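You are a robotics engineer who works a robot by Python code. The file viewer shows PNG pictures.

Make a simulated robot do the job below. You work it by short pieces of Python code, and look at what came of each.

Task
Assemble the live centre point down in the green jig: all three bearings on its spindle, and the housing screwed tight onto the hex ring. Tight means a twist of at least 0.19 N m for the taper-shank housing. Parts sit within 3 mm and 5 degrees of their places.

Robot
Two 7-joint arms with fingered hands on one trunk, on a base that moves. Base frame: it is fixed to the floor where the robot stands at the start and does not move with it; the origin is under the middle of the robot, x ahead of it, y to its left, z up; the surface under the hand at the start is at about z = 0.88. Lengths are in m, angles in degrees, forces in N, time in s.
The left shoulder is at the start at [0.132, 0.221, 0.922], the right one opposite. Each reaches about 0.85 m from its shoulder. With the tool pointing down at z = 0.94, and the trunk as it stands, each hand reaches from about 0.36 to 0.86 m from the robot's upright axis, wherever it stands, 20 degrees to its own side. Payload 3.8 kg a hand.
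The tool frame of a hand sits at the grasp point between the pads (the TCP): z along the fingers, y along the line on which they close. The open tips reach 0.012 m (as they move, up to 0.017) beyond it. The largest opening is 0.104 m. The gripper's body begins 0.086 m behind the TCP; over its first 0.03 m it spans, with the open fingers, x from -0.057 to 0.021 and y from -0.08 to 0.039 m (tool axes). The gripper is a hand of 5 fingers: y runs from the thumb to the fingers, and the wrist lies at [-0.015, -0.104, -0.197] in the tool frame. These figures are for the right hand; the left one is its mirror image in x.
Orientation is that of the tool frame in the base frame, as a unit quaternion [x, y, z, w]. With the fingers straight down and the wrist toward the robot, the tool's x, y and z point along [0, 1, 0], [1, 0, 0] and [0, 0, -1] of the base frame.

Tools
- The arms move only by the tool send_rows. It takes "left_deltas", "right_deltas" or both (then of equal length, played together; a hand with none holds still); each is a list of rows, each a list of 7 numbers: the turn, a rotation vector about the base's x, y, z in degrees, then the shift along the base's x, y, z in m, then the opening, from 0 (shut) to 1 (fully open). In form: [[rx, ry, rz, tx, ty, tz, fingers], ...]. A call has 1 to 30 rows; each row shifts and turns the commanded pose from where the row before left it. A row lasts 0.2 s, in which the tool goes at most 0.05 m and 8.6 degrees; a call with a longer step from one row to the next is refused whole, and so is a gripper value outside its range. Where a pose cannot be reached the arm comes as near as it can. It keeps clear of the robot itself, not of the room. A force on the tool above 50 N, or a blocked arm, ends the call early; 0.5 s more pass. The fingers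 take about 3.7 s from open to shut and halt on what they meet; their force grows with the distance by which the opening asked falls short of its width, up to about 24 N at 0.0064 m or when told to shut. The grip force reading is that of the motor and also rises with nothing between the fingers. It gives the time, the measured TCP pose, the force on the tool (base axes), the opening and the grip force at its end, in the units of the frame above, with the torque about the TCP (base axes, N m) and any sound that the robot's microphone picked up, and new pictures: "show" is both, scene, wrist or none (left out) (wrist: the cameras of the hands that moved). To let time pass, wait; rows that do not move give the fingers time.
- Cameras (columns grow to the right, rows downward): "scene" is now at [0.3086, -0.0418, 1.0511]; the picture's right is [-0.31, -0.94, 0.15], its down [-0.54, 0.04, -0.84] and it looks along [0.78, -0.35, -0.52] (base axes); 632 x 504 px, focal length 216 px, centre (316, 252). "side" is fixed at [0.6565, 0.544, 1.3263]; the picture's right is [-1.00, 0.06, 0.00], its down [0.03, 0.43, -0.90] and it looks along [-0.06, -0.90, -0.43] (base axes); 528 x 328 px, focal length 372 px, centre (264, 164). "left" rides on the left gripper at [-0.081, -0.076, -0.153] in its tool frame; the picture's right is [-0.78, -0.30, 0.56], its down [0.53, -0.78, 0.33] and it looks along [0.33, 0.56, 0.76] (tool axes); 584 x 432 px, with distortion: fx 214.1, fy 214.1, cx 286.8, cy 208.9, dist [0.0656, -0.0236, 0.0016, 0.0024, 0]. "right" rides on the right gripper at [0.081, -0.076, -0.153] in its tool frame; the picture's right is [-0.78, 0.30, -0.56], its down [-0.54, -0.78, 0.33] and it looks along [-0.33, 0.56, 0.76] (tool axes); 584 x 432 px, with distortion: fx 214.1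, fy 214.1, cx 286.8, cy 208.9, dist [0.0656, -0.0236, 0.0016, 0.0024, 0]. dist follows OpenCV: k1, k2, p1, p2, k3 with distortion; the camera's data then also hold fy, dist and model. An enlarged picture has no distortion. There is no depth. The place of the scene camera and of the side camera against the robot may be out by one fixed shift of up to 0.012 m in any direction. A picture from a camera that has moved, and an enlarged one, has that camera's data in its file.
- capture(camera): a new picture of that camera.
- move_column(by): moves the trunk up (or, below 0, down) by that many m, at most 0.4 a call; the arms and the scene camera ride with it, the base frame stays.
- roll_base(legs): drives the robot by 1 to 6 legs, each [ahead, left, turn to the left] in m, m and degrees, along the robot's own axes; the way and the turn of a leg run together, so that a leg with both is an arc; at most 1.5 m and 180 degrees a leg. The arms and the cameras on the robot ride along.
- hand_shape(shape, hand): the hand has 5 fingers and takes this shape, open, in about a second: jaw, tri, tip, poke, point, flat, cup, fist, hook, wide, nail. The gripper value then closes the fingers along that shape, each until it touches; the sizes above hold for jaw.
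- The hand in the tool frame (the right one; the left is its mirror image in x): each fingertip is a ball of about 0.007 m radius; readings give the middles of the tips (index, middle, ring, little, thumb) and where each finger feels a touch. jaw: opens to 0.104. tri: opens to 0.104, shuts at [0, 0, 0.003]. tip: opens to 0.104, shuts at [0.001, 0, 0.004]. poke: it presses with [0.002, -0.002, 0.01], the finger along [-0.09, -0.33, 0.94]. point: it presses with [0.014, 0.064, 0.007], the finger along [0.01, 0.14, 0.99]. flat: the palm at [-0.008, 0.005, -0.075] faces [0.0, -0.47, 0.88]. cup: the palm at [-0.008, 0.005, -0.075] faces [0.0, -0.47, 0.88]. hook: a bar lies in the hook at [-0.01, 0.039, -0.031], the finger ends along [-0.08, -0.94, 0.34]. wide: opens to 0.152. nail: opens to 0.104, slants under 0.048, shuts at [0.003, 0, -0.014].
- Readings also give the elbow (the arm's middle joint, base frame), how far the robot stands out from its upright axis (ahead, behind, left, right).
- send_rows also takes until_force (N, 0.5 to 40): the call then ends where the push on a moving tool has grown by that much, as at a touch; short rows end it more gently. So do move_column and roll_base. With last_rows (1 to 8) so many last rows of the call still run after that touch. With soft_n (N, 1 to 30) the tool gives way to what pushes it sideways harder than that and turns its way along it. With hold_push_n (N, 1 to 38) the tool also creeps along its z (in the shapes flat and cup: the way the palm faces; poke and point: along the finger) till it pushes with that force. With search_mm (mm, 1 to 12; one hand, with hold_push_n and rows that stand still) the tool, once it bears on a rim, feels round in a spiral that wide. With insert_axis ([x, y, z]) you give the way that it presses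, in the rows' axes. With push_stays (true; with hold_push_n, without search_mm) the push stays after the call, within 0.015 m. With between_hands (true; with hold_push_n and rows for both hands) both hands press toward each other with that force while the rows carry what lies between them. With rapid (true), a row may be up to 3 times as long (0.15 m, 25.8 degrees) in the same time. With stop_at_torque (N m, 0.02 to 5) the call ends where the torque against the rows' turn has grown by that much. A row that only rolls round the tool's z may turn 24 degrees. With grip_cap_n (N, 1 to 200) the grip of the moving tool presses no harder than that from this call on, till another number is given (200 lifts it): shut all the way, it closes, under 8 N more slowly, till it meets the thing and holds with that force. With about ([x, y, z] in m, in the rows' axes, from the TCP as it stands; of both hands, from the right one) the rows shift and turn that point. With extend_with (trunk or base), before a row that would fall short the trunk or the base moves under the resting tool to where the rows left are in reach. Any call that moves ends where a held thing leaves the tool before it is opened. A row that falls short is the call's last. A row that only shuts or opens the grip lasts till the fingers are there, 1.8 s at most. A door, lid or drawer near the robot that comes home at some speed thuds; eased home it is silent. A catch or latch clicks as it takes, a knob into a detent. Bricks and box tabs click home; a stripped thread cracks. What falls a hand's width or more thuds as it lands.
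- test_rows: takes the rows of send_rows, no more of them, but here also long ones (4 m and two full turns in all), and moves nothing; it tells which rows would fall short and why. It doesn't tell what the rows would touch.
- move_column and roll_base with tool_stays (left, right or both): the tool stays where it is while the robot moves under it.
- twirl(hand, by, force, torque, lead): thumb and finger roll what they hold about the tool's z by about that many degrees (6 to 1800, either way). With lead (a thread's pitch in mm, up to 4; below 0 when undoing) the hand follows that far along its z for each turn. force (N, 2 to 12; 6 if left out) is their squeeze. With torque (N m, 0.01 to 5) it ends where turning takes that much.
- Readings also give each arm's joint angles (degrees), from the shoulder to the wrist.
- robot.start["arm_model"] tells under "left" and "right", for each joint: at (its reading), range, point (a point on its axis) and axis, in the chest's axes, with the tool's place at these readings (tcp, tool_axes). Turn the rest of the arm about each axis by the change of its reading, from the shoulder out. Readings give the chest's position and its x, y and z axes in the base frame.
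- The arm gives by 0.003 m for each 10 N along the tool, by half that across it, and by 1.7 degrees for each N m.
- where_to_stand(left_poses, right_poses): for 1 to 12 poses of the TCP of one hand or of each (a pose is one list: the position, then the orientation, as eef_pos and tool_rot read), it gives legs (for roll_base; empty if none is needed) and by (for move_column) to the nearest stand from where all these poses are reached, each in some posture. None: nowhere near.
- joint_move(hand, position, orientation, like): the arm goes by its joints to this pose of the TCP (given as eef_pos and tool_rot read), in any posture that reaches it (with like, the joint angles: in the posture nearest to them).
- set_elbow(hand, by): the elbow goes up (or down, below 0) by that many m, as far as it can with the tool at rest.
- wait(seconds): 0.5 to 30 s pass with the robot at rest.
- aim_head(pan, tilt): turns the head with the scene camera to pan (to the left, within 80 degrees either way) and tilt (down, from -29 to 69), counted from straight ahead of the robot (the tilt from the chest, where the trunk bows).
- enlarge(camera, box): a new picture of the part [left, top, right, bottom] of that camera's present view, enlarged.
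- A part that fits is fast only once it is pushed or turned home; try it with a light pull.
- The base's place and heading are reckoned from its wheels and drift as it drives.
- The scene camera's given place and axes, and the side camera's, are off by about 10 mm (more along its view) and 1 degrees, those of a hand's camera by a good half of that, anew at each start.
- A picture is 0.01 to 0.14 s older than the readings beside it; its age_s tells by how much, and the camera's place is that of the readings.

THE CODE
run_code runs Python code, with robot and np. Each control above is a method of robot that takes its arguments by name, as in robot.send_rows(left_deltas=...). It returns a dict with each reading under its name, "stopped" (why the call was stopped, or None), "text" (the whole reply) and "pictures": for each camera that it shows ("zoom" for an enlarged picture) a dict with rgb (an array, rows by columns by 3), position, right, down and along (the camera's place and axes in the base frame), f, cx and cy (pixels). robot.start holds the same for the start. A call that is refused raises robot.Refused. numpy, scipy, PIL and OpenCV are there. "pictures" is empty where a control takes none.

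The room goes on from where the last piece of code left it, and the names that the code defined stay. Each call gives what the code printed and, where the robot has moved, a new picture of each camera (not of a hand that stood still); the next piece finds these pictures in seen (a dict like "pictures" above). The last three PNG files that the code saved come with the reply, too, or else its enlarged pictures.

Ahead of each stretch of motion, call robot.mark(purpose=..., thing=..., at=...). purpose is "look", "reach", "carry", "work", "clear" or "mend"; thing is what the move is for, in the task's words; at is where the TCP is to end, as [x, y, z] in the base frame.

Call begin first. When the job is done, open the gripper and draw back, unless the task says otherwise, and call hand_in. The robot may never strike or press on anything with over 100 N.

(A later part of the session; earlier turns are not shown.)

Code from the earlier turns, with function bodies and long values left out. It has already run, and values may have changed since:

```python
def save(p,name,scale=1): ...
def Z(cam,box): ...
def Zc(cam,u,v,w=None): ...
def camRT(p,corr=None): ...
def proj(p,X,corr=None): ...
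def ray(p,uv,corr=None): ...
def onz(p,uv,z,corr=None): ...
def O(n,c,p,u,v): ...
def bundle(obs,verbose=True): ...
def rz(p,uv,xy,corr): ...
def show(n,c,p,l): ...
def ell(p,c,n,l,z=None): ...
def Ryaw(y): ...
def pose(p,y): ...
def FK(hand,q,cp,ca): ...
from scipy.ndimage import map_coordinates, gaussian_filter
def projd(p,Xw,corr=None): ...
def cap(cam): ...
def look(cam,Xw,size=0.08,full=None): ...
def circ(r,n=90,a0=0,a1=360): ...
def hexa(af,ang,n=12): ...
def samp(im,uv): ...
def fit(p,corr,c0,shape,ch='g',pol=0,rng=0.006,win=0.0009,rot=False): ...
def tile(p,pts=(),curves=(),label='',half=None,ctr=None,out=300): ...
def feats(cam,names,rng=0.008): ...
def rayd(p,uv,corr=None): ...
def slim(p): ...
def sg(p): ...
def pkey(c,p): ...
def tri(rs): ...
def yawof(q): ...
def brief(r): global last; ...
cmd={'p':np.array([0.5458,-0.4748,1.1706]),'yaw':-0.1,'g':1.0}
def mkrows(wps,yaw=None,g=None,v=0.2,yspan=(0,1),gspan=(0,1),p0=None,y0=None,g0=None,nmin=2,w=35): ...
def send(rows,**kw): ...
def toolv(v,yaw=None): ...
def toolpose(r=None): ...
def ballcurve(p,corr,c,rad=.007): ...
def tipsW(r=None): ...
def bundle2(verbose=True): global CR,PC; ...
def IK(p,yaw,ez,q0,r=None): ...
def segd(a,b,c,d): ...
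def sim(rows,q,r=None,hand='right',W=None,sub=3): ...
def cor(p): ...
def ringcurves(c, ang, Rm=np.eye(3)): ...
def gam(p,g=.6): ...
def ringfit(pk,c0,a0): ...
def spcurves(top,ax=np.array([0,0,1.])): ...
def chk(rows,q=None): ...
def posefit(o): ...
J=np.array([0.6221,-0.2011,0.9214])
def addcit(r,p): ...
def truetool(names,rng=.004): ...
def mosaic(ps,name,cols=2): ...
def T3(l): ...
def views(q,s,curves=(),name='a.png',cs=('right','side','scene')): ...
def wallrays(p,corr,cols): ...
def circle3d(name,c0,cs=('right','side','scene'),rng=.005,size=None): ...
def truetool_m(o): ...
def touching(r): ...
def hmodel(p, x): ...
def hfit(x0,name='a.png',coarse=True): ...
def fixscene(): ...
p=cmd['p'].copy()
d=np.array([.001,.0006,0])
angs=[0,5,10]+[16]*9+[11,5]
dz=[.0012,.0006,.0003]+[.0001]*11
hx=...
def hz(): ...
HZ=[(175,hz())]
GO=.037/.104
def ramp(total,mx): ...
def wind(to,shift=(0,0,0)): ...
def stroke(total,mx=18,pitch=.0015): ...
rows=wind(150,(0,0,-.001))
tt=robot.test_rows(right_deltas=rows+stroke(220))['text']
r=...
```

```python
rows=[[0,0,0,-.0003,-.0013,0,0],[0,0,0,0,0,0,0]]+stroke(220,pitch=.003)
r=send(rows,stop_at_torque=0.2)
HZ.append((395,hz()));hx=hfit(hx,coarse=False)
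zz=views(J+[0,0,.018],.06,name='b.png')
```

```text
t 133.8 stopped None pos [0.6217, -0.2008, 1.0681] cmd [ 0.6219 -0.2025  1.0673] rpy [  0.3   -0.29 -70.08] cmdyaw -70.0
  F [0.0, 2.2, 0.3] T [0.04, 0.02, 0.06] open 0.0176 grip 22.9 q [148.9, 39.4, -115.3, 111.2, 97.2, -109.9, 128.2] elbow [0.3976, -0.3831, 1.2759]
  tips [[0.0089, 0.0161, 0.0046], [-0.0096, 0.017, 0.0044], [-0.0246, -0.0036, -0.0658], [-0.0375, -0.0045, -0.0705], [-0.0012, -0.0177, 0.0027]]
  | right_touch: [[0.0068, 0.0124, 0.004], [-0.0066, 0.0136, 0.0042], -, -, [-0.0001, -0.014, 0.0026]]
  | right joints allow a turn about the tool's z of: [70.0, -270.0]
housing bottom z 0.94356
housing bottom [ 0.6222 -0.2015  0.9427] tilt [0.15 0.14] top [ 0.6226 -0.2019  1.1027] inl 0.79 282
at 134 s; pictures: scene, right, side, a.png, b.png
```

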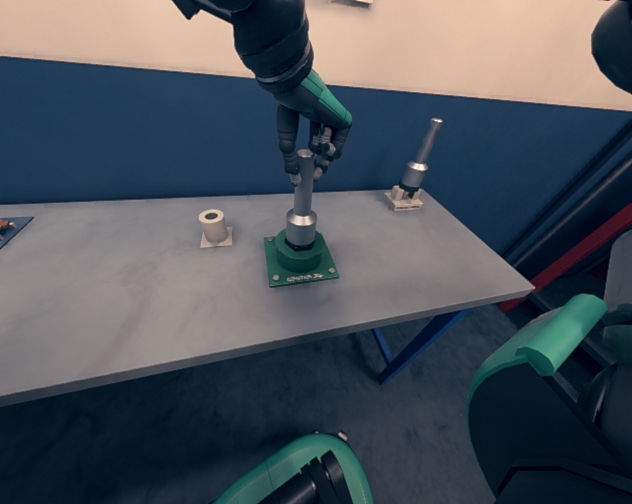

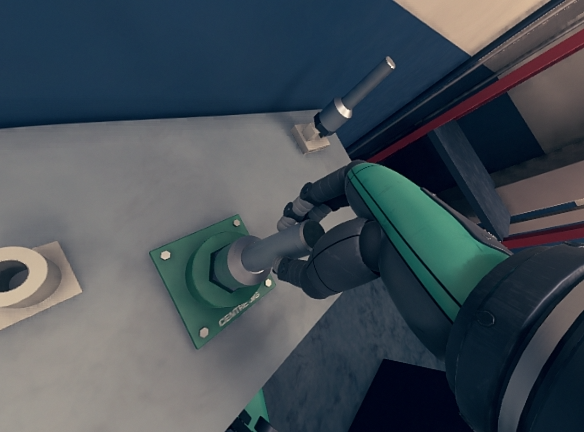

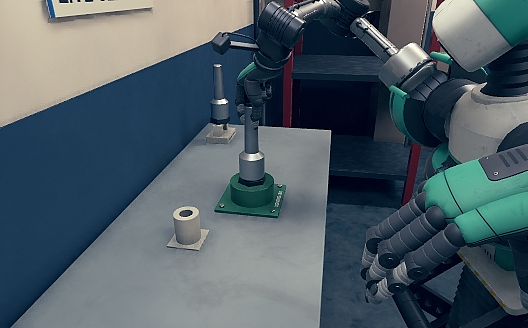

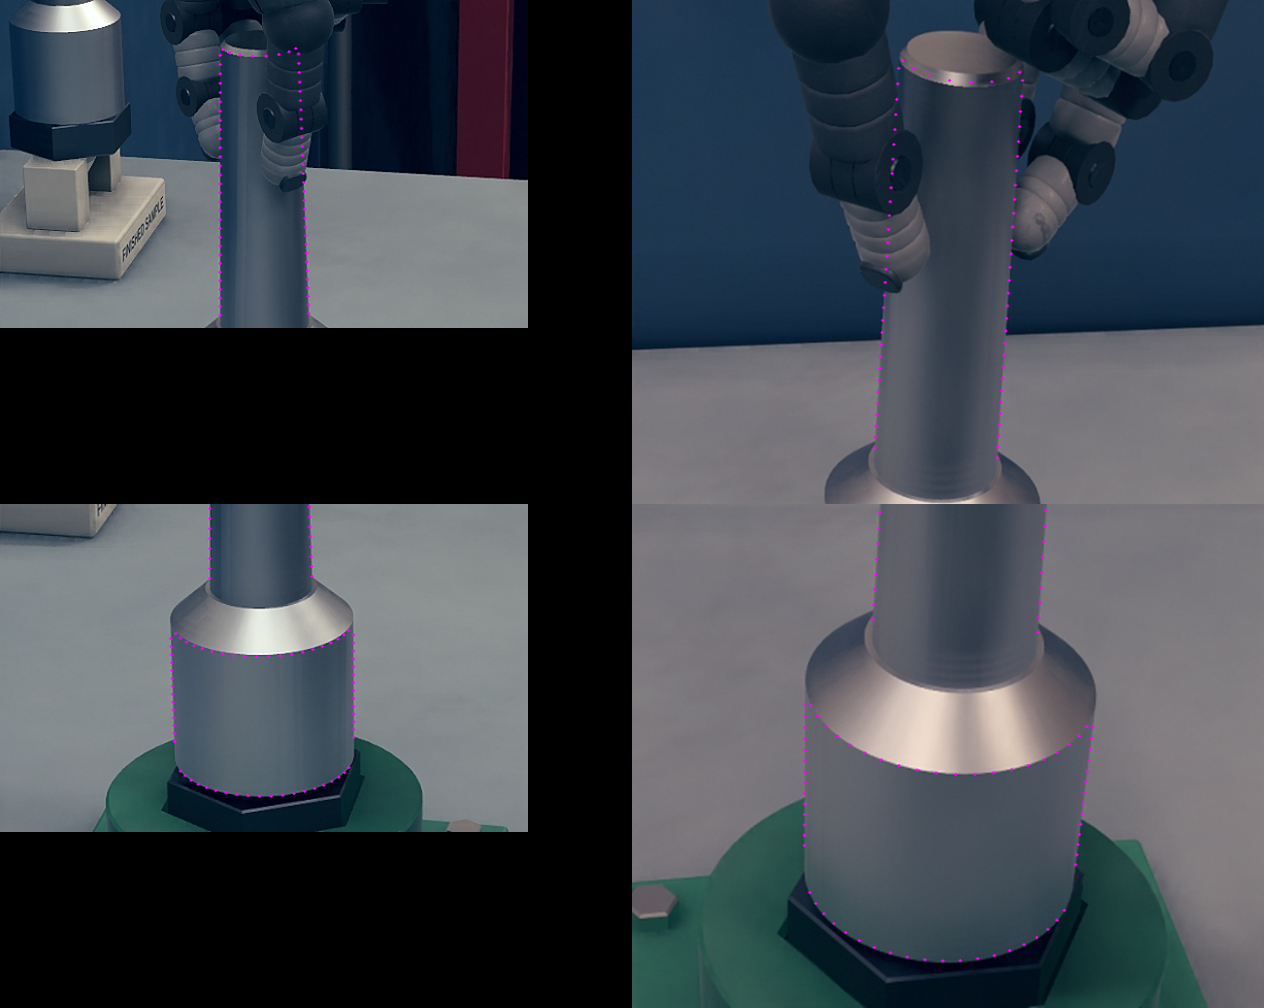

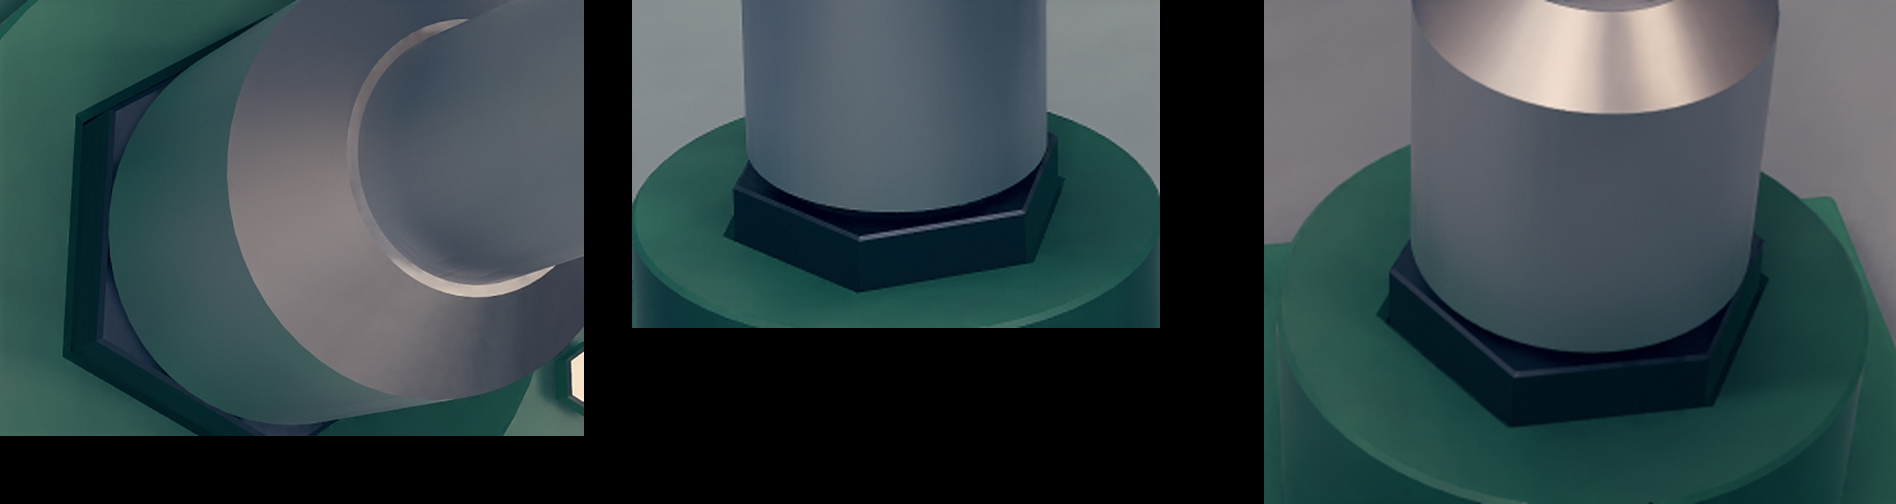

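```python
tot=395
for k in range(2):
    r=send(wind(150,(0,.0005 if k==0 else 0,.0006))+[[0,0,0,0,0,0,0]])
    if r['stopped']: break
    r=send(stroke(220,pitch=.002),stop_at_torque=0.2);tot+=150-cmd['yaw']
    HZ.append((tot,hz()));hx=hfit(hx-[0,0,.0009,0,0],coarse=False)
    if r['stopped']: break
zz=views(J+[0,0,.018],.06,name='b.png');print(HZ)
```

```text
t 139.1 stopped None pos [0.622, -0.2018, 1.069] cmd [ 0.6219 -0.202   1.0679] rpy [-1.6000e-01 -4.0000e-02  1.4975e+02] cmdyaw 150.0
  F [-1.0, -0.5, 0.5] T [0.0, 0.02, 0.01] open 0.0199 grip 16.8 q [123.7, 43.0, -96.5, 77.0, 141.2, -114.8, -102.9] elbow [0.4433, -0.3983, 1.1897]
  tips [[0.0089, 0.0161, 0.0046], [-0.009, 0.0171, 0.0024], [-0.0253, -0.0071, -0.0596], [-0.0356, -0.0079, -0.066], [-0.0002, -0.0181, 0.003]]
  | right_touch: [[0.0078, 0.0117, 0.0039], [-0.0064, 0.0135, 0.0038], -, -, [0.0, -0.0142, 0.003]]
  | right joints allow a turn about the tool's z of: [290.0, -50.0]
t 142.3 stopped None pos [0.6228, -0.2019, 1.0684] cmd [ 0.6219 -0.202   1.0666] rpy [  0.17  -0.38 -70.66] cmdyaw -70.0
  F [4.4, 2.2, 1.0] T [0.02, -0.03, 0.03] open 0.0175 grip 24.2 q [148.5, 39.3, -115.1, 111.1, 97.1, -110.2, 128.7] elbow [0.398, -0.3864, 1.2736]
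  tips [[0.0085, 0.0155, 0.0039], [-0.0081, 0.0157, 0.0027], [-0.0253, -0.004, -0.0657], [-0.0375, -0.0061, -0.0706], [-0.0011, -0.018, 0.0023]]
  | right_touch: [[0.0055, 0.0121, 0.0047], [-0.0076, 0.0134, 0.0038], -, -, [-0.0002, -0.014, 0.0033]]
  | right joints allow a turn about the tool's z of: [70.0, -270.0]
housing bottom z 0.94268
housing bottom [ 0.6222 -0.2014  0.9417] tilt [0.2  0.11] top [ 0.6225 -0.2019  1.1017] inl 0.81 277
t 147.6 stopped None pos [0.6227, -0.2014, 1.0698] cmd [ 0.6219 -0.202   1.0672] rpy [ 1.4000e-01 -2.1000e-01  1.4975e+02] cmdyaw 150.0
  F [0.2, -1.4, 0.2] T [-0.02, 0.0, 0.05] open 0.0208 grip 16.7 q [123.4, 42.8, -96.4, 76.7, 141.1, -115.1, -102.8] elbow [0.4376, -0.3971, 1.1876]
  tips [[0.0084, 0.0171, 0.0041], [-0.0103, 0.0159, 0.0042], [-0.0258, -0.0073, -0.0616], [-0.0369, -0.0079, -0.0654], [0.0, -0.0182, 0.0034]]
  | right_touch: [[0.0069, 0.0134, 0.0037], [-0.0076, 0.0123, 0.0045], -, -, [-0.0011, -0.0134, 0.0031]]
  | right joints allow a turn about the tool's z of: [290.0, -50.0]
t 150.9 stopped None pos [0.6216, -0.2018, 1.0692] cmd [ 0.6219 -0.202   1.066 ] rpy [  0.3   -0.29 -70.08] cmdyaw -70.0
  F [-0.3, 2.9, -0.2] T [-0.02, 0.06, 0.05] open 0.0208 grip 16.3 q [148.5, 39.5, -115.2, 111.4, 96.9, -110.0, 128.4] elbow [0.3981, -0.386, 1.2732]
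  tips [[0.0089, 0.0158, 0.0031], [-0.0083, 0.0156, 0.0044], [-0.0246, -0.0047, -0.0651], [-0.0376, -0.006, -0.0703], [-0.0012, -0.0174, 0.0024]]
  | right_touch: [[0.007, 0.0116, 0.004], [-0.0075, 0.0123, 0.0037], -, -, [-0.0007, -0.0132, 0.0037]]
  | right joints allow a turn about the tool's z of: [70.0, -270.0]
housing bottom z 0.94174
housing bottom [ 0.6222 -0.2014  0.9408] tilt [0.21 0.16] top [ 0.6227 -0.202   1.1008] inl 0.79 276
[(175, np.float64(0.9440600000000096)), (395, np.float64(0.9435600000000091)), (np.float64(615.0), np.float64(0.9426800000000082)), (np.float64(835.0), np.float64(0.9417400000000072))]
at 151 s; pictures: scene, right, side, a.png, b.png
```

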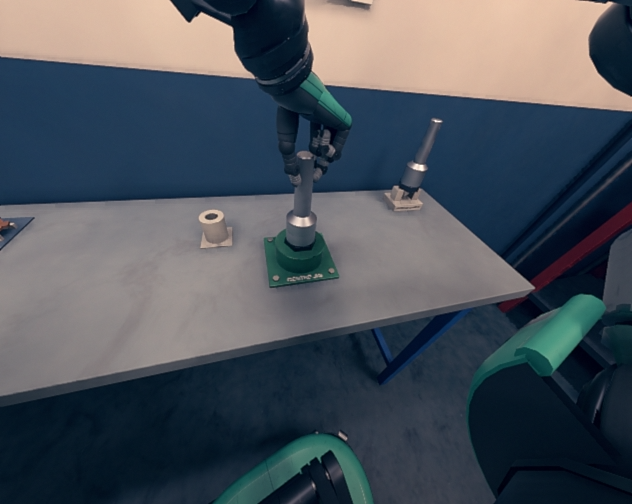

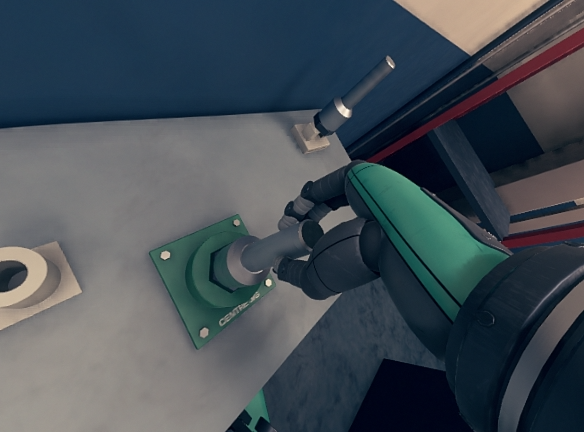

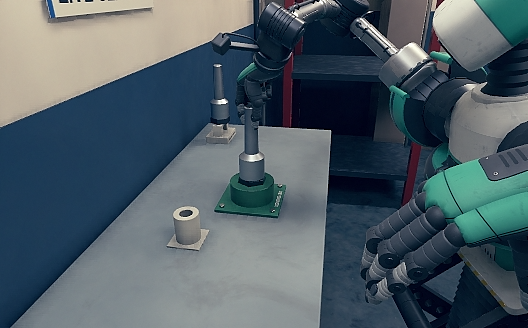

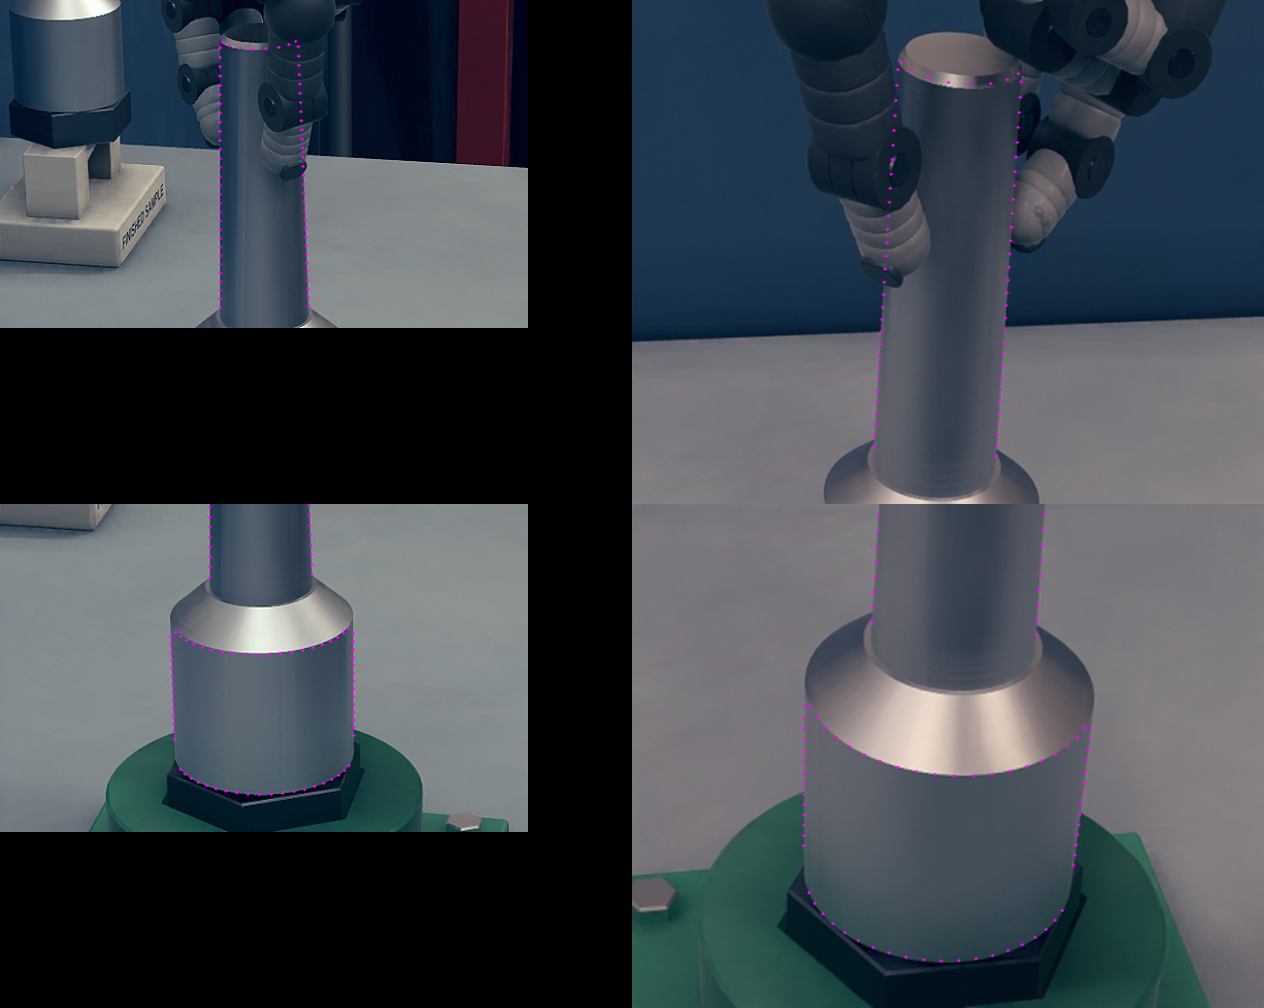

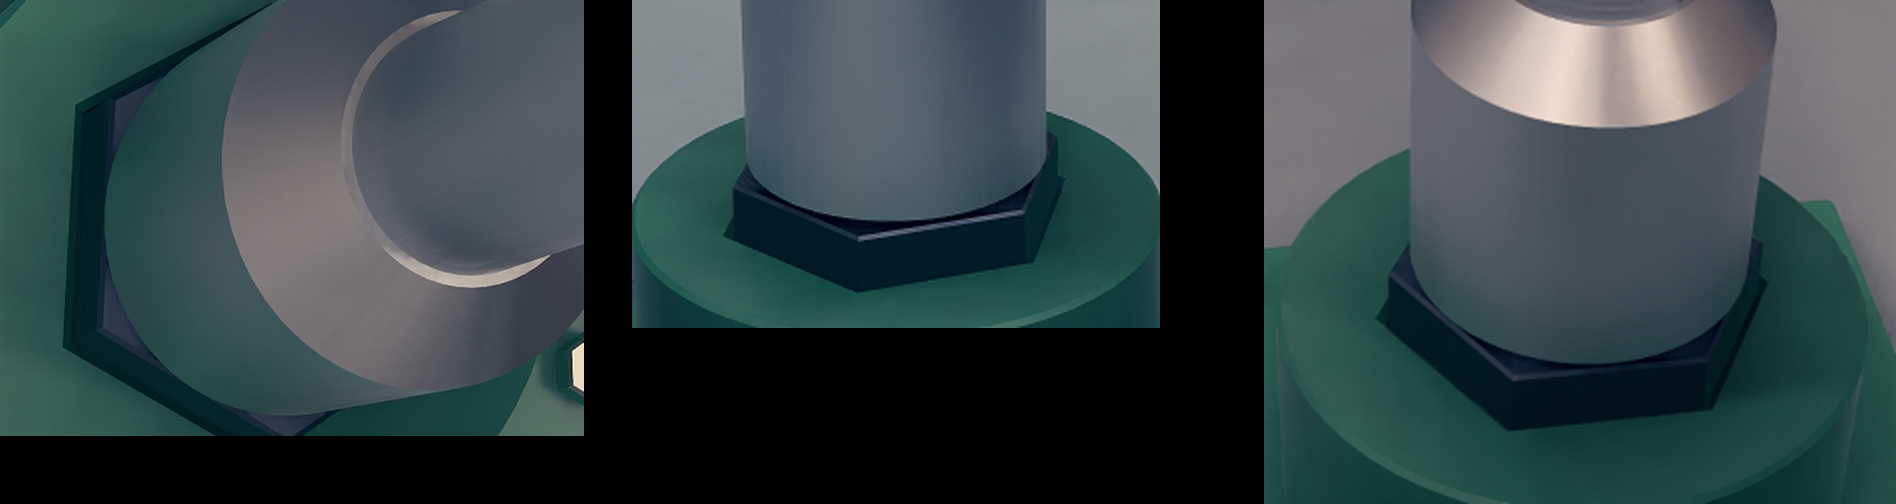

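```python
r=send(wind(150,(0,.0003,.0003))+[[0,0,0,0,0,0,0]]*2)
if not r['stopped']:
    r=send(stroke(220,mx=12,pitch=.002),stop_at_torque=0.17);tot+=150-cmd['yaw']
    HZ.append((tot,hz()));hx=hfit(hx-[0,0,.0009,0,0],coarse=False)
zz=views(J+[0,0,.018],.06,name='a.png');print(HZ)
```

```text
t 156.4 stopped None pos [0.6216, -0.2019, 1.0688] cmd [ 0.6219 -0.2017  1.0663] rpy [-1.1000e-01 -2.0000e-01  1.4975e+02] cmdyaw 150.0
  F [-0.3, 0.7, -0.3] T [0.04, 0.0, 0.01] open 0.0181 grip 20.5 q [123.5, 43.0, -97.0, 77.1, 141.2, -114.5, -103.3] elbow [0.4387, -0.402, 1.1887]
  tips [[0.0107, 0.0142, 0.0037], [-0.01, 0.0147, 0.0042], [-0.0247, -0.0069, -0.0614], [-0.0363, -0.0086, -0.0671], [0.0001, -0.0189, 0.0029]]
  | right_mean force: [-0.25, 0.1, 0.17]
  | right_touch: [[0.0082, 0.0114, 0.0042], [-0.0074, 0.0113, 0.0035], -, -, [0.0002, -0.0139, 0.0028]]
  | right joints allow a turn about the tool's z of: [290.0, -50.0]
t 160.8 stopped None pos [0.6214, -0.2013, 1.0675] cmd [ 0.6219 -0.2017  1.0651] rpy [  0.43  -0.19 -70.66] cmdyaw -70.0
  F [-0.8, -0.5, 0.8] T [-0.04, -0.01, 0.03] open 0.0172 grip 24.3 q [147.7, 39.9, -114.3, 111.4, 96.6, -110.6, 128.8] elbow [0.3988, -0.3903, 1.2702]
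  tips [[0.0094, 0.0151, 0.0039], [-0.0089, 0.0155, 0.0028], [-0.025, -0.0056, -0.0661], [-0.0373, -0.0063, -0.07], [-0.002, -0.0187, 0.0032]]
  | right_touch: [[0.0069, 0.0112, 0.0041], [-0.0064, 0.0124, 0.0043], -, -, [0.0006, -0.0144, 0.0032]]
  | right joints allow a turn about the tool's z of: [70.0, -270.0]
housing bottom z 0.94082
housing bottom [ 0.6221 -0.2014  0.9399] tilt [0.2  0.22] top [ 0.6228 -0.202   1.0999] inl 0.78 273
[(175, np.float64(0.9440600000000096)), (395, np.float64(0.9435600000000091)), (np.float64(615.0), np.float64(0.9426800000000082)), (np.float64(835.0), np.float64(0.9417400000000072)), (np.float64(1055.0), np.float64(0.9408200000000063))]
at 161 s; pictures: scene, right, side, a.png
```

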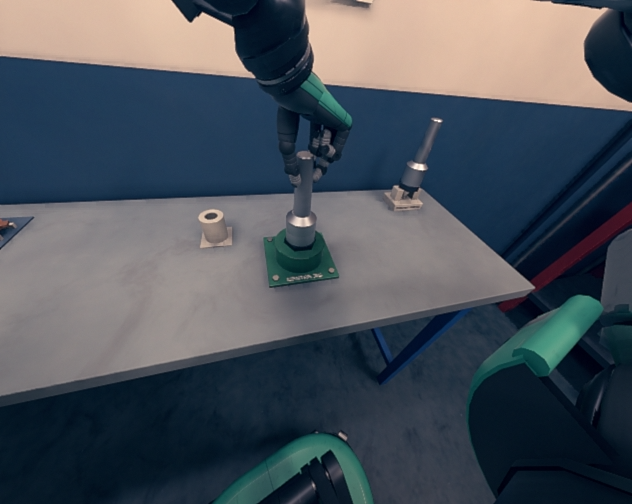

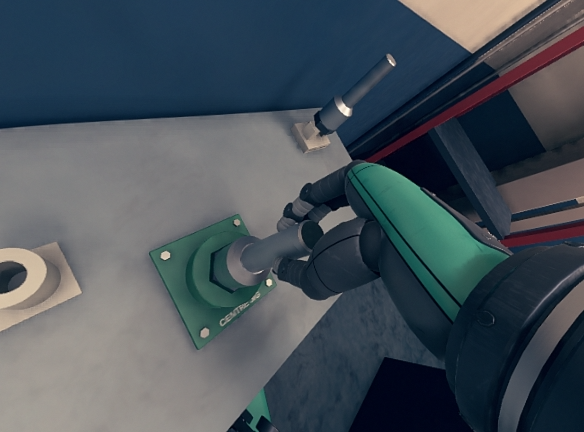

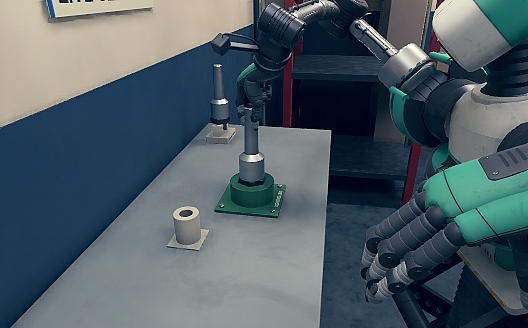

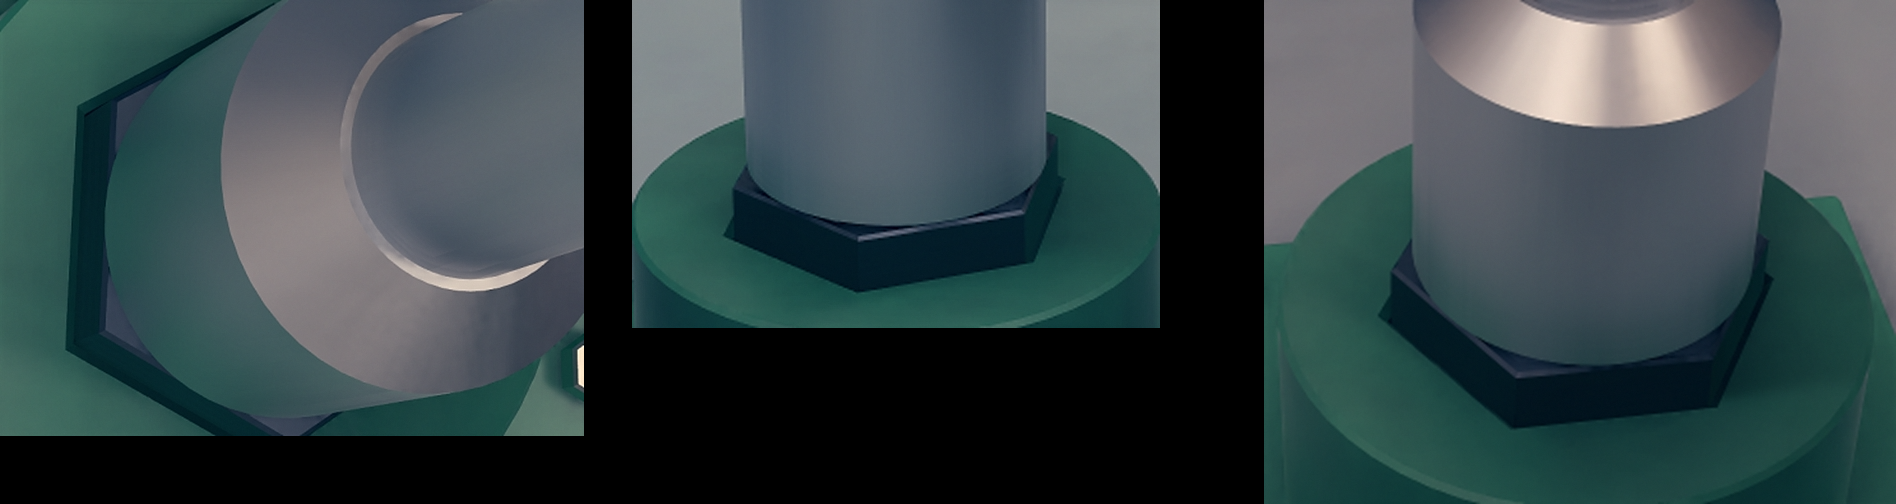

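```python
r=send(wind(100,(0,0,.0003))+[[0,0,0,0,0,0,0]]*3)
if not r['stopped']:
    r=send([[0,0,-5,0,0,-.00002,0]]*30,stop_at_torque=0.25);tot+=100-cmd['yaw']
    HZ.append((tot,hz()));hx=hfit(hx,coarse=False)
zz=views(J+[0,0,.018],.06,name='a.png');print(HZ[-2:])
```

```text
t 165.9 stopped None pos [0.6221, -0.2013, 1.0658] cmd [ 0.6219 -0.2017  1.0654] rpy [-2.000e-02 -2.300e-01  9.952e+01] cmdyaw 100.0
  F [-0.3, 1.0, 0.4] T [0.02, -0.02, 0.0] open 0.0177 grip 19.7 q [129.6, 59.9, -100.5, 94.1, 138.7, -86.1, -62.1] elbow [0.3752, -0.4624, 1.1822]
  tips [[0.0094, 0.0151, 0.0039], [-0.0089, 0.0159, 0.0037], [-0.0248, -0.0075, -0.063], [-0.0367, -0.0063, -0.0682], [0.0004, -0.0194, 0.0035]]
  | right_mean force: [-0.67, 0.9, 0.09]
  | right_touch: [[0.0074, 0.0117, 0.0052], [-0.0071, 0.0117, 0.0037], -, -, [-0.0002, -0.0135, 0.0029]]
  | right joints allow a turn about the tool's z of: [240.0, -100.0]
t 169.6 stopped stopped in row 14 (right hand): the torque grew by the amount asked; the commanded pose is now the measured one pos [0.6222, -0.201, 1.0653] cmd [ 0.6222 -0.201   1.0653] rpy [ 0.26 -0.25 35.49] cmdyaw 35.49
  F [0.2, 0.3, -0.4] T [0.02, -0.01, 0.27] open 0.0159 grip 24.2 q [143.9, 72.5, -107.9, 119.8, 104.6, -67.3, 13.3] elbow [0.3139, -0.4898, 1.1728]
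  tips [[0.0107, 0.014, 0.0044], [-0.0078, 0.0165, 0.0041], [-0.0252, -0.0043, -0.0664], [-0.0374, -0.0053, -0.0714], [-0.0016, -0.018, 0.0025]]
  | right_touch: [[0.0096, 0.0105, 0.0048], [-0.005, 0.012, 0.004], -, -, [-0.0021, -0.0145, 0.0032]]
  | right joints allow a turn about the tool's z of: [170.0, -170.0]
  | stopped in row 14 (right hand): the torque grew by the amount asked; the commanded pose is now the measured one
housing bottom z 0.94058
housing bottom [ 0.6224 -0.2012  0.9397] tilt [0.16 0.18] top [ 0.6229 -0.2017  1.0997] inl 0.82 276
[(np.float64(1055.0), np.float64(0.9408200000000063)), (np.float64(1119.514316299412), np.float64(0.9405800000000061))]
at 170 s; pictures: scene, right, side, a.png
```

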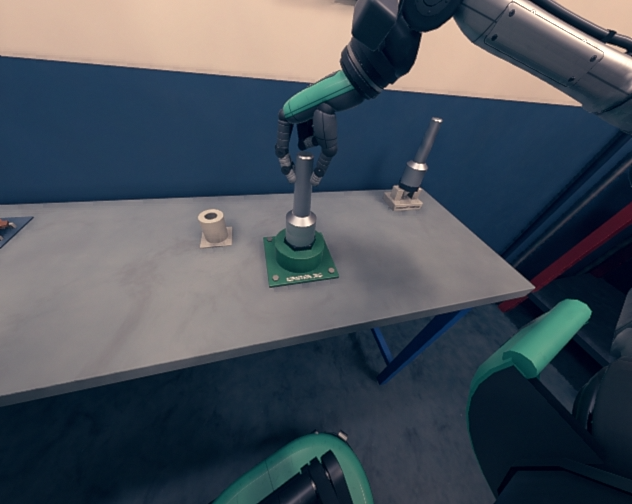

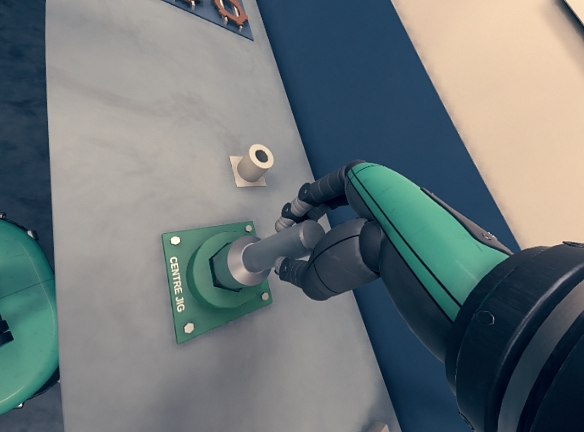

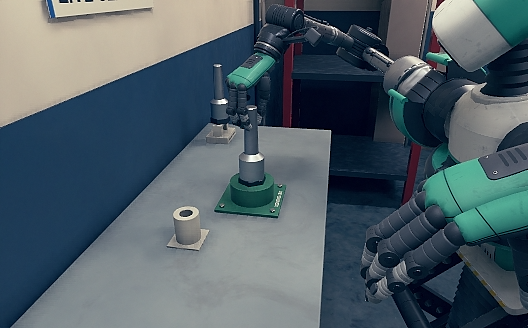

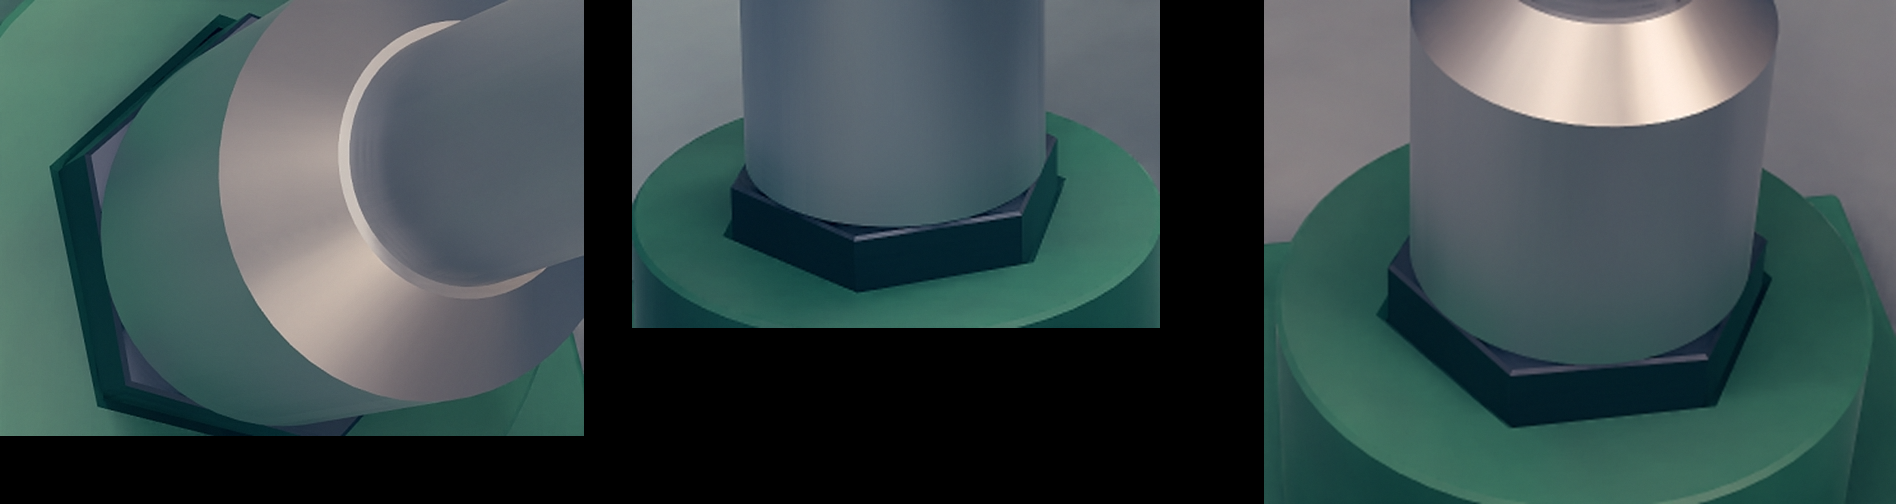

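```python
T_=[]
for k in range(2):
    r=robot.wait(seconds=0.5);T_.append(r['right_wrist_torque'][2])
brief(r);print(T_)
```

```text
t 170.6 stopped None pos [0.6223, -0.201, 1.0654] cmd [ 0.6222 -0.201   1.0653] rpy [ 0.26 -0.25 35.64] cmdyaw 35.49
  F [0.9, -1.2, 0.8] T [-0.03, -0.03, 0.36] open 0.0159 grip 23.8 q [143.8, 72.5, -107.9, 119.8, 104.7, -67.4, 13.1] elbow [0.3139, -0.4898, 1.1728]
  tips [[0.0091, 0.0149, 0.0046], [-0.0076, 0.0164, 0.0033], [-0.0252, -0.0043, -0.0664], [-0.0374, -0.0053, -0.0714], [-0.0006, -0.0186, 0.0033]]
  | right_mean force: [0.63, -0.93, 1.06]
  | right_touch: [[0.0083, 0.0119, 0.0042], [-0.0054, 0.0118, 0.0038], -, -, [-0.0016, -0.0146, 0.0031]]
[0.32, 0.36]
at 171 s; pictures: scene, side
```

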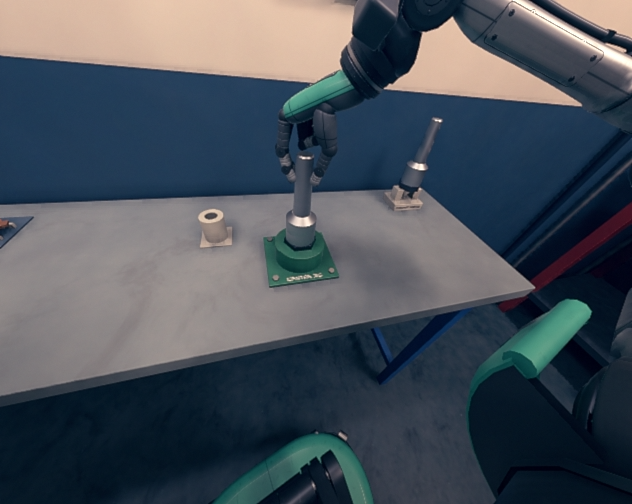

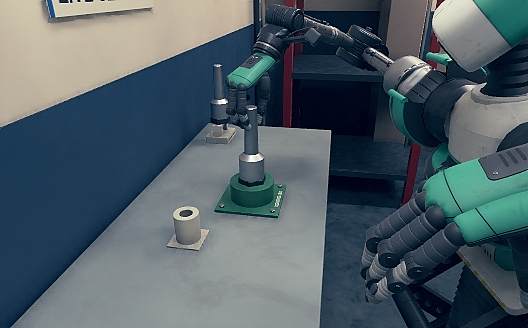

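```python
p=cmd['p'].copy();end=[.55,-.33,1.17]
rows=[[0,0,0,0,0,0,GO]]+mkrows([p+[0,0,.07],end],g0=GO,g=1.0,yaw=20,v=.13,yspan=(.35,1),gspan=(0,.8))
tt=robot.test_rows(right_deltas=rows)['text'];print(tt)
if 'every row' in tt:
    robot.mark(purpose='clear',thing='taper-shank housing',at=end)
    r=send(rows)
hz();hx=hfit(hx,coarse=False)
zz=views(J+[0,0,.018],.07,ringcurves(J+[0,0,.0017],13.5)[1:2],name='a.png')
mosaic([Z('side',[150,50,330,260]),Z('scene',[180,100,480,310])],'b.png',2)
```

```text
every row is in reach
right fingertips at the last pose, as now bent (base frame): [[0.561, -0.316, 1.167], [0.567, -0.332, 1.167], [0.554, -0.355, 1.237], [0.557, -0.367, 1.242], [0.533, -0.337, 1.168]]
t 174.5 stopped None pos [0.5497, -0.3313, 1.1704] cmd [ 0.55 -0.33  1.17] rpy [ 0.25  0.04 19.54] cmdyaw 20.0
  F [0.5, -0.3, 0.2] T [0.02, 0.01, 0.02] open 0.0959 grip 0.0 q [153.5, 85.7, -93.7, 114.2, 107.1, -95.7, 15.1] elbow [0.2549, -0.5106, 1.1411]
  tips [[0.0086, 0.0542, 0.004], [-0.009, 0.0591, 0.0026], [-0.0253, -0.0066, -0.055], [-0.036, -0.0089, -0.0616], [-0.0001, -0.0603, 0.0008]]
  | right joints allow a turn about the tool's z of: [60.0, -90.0]
housing bottom z 0.94056
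housing bottom [ 0.6225 -0.2013  0.9397] tilt [0.13 0.11] top [ 0.6228 -0.2017  1.0997] inl 0.84 283
at 178 s; pictures: scene, right, side, a.png, b.png
```

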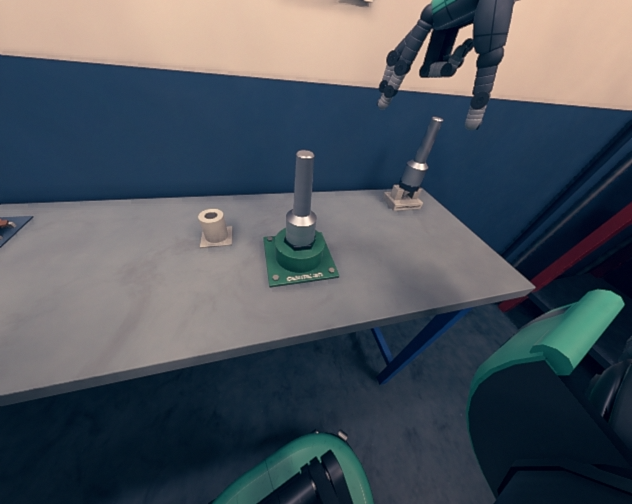

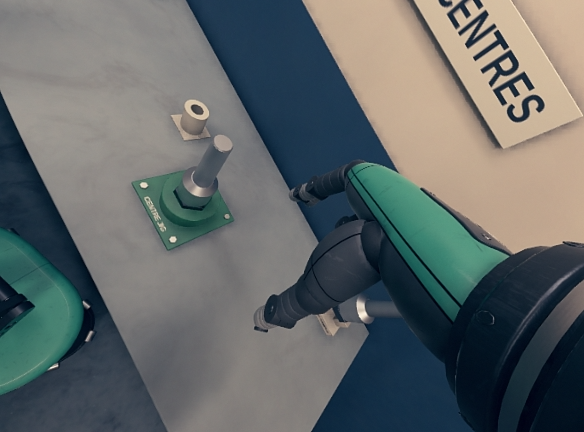

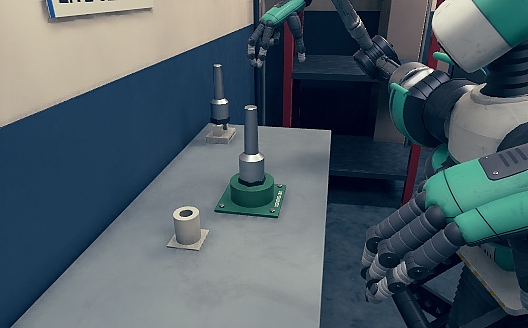

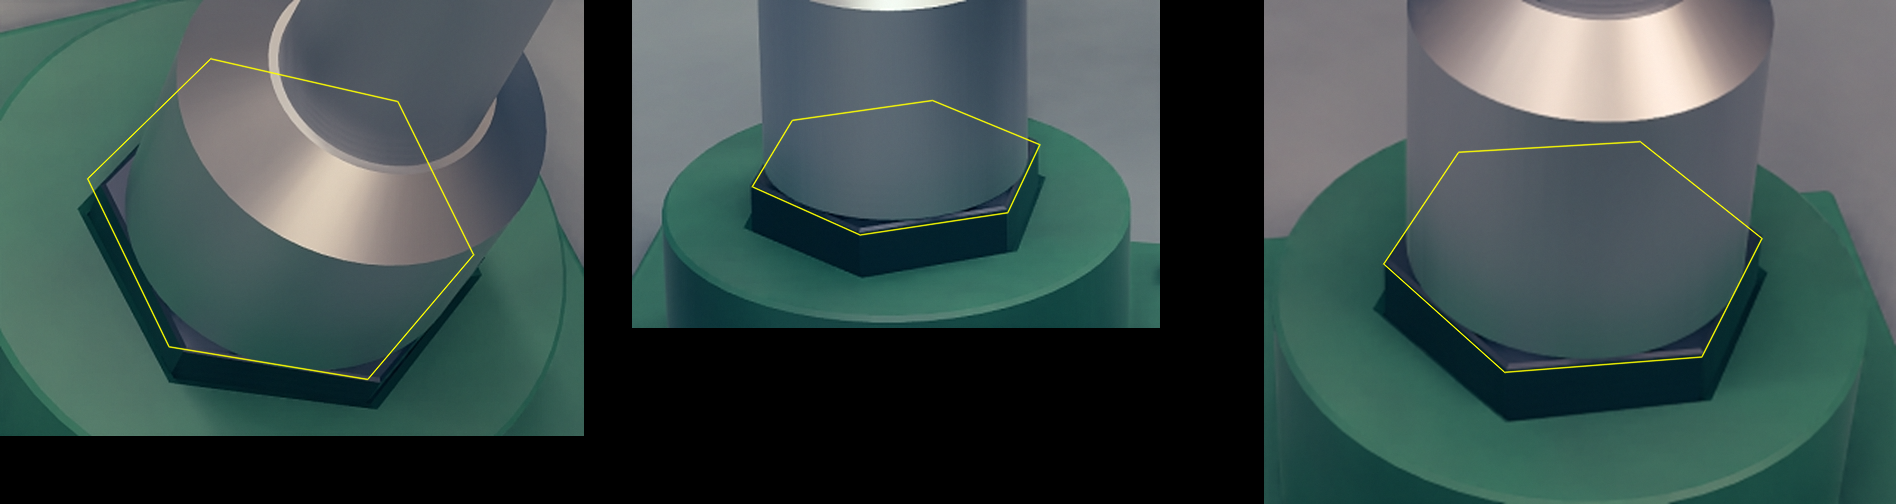

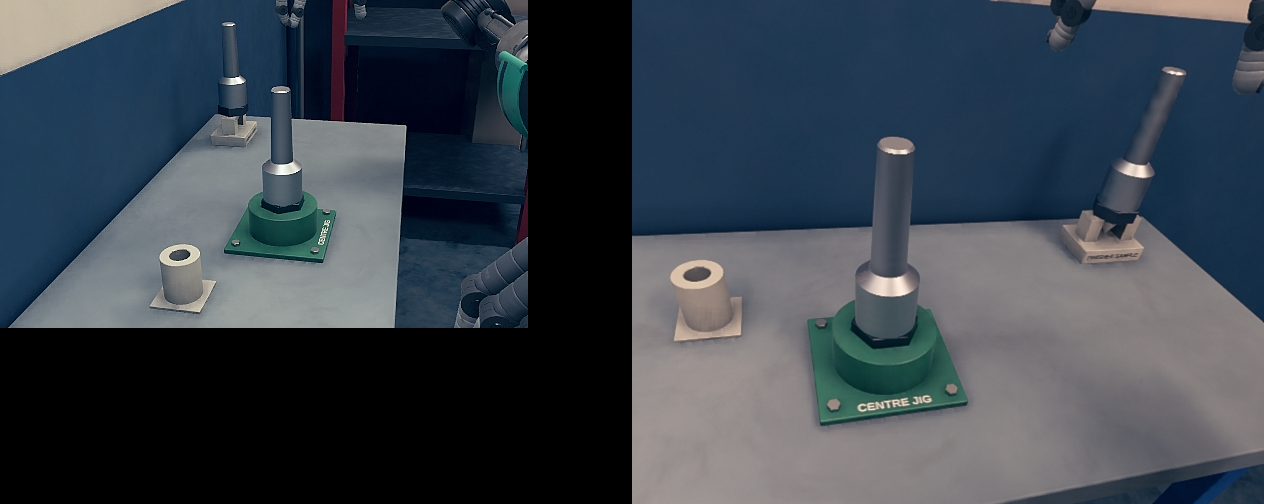

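Request:
hand_in()

```text
Handed in.
```

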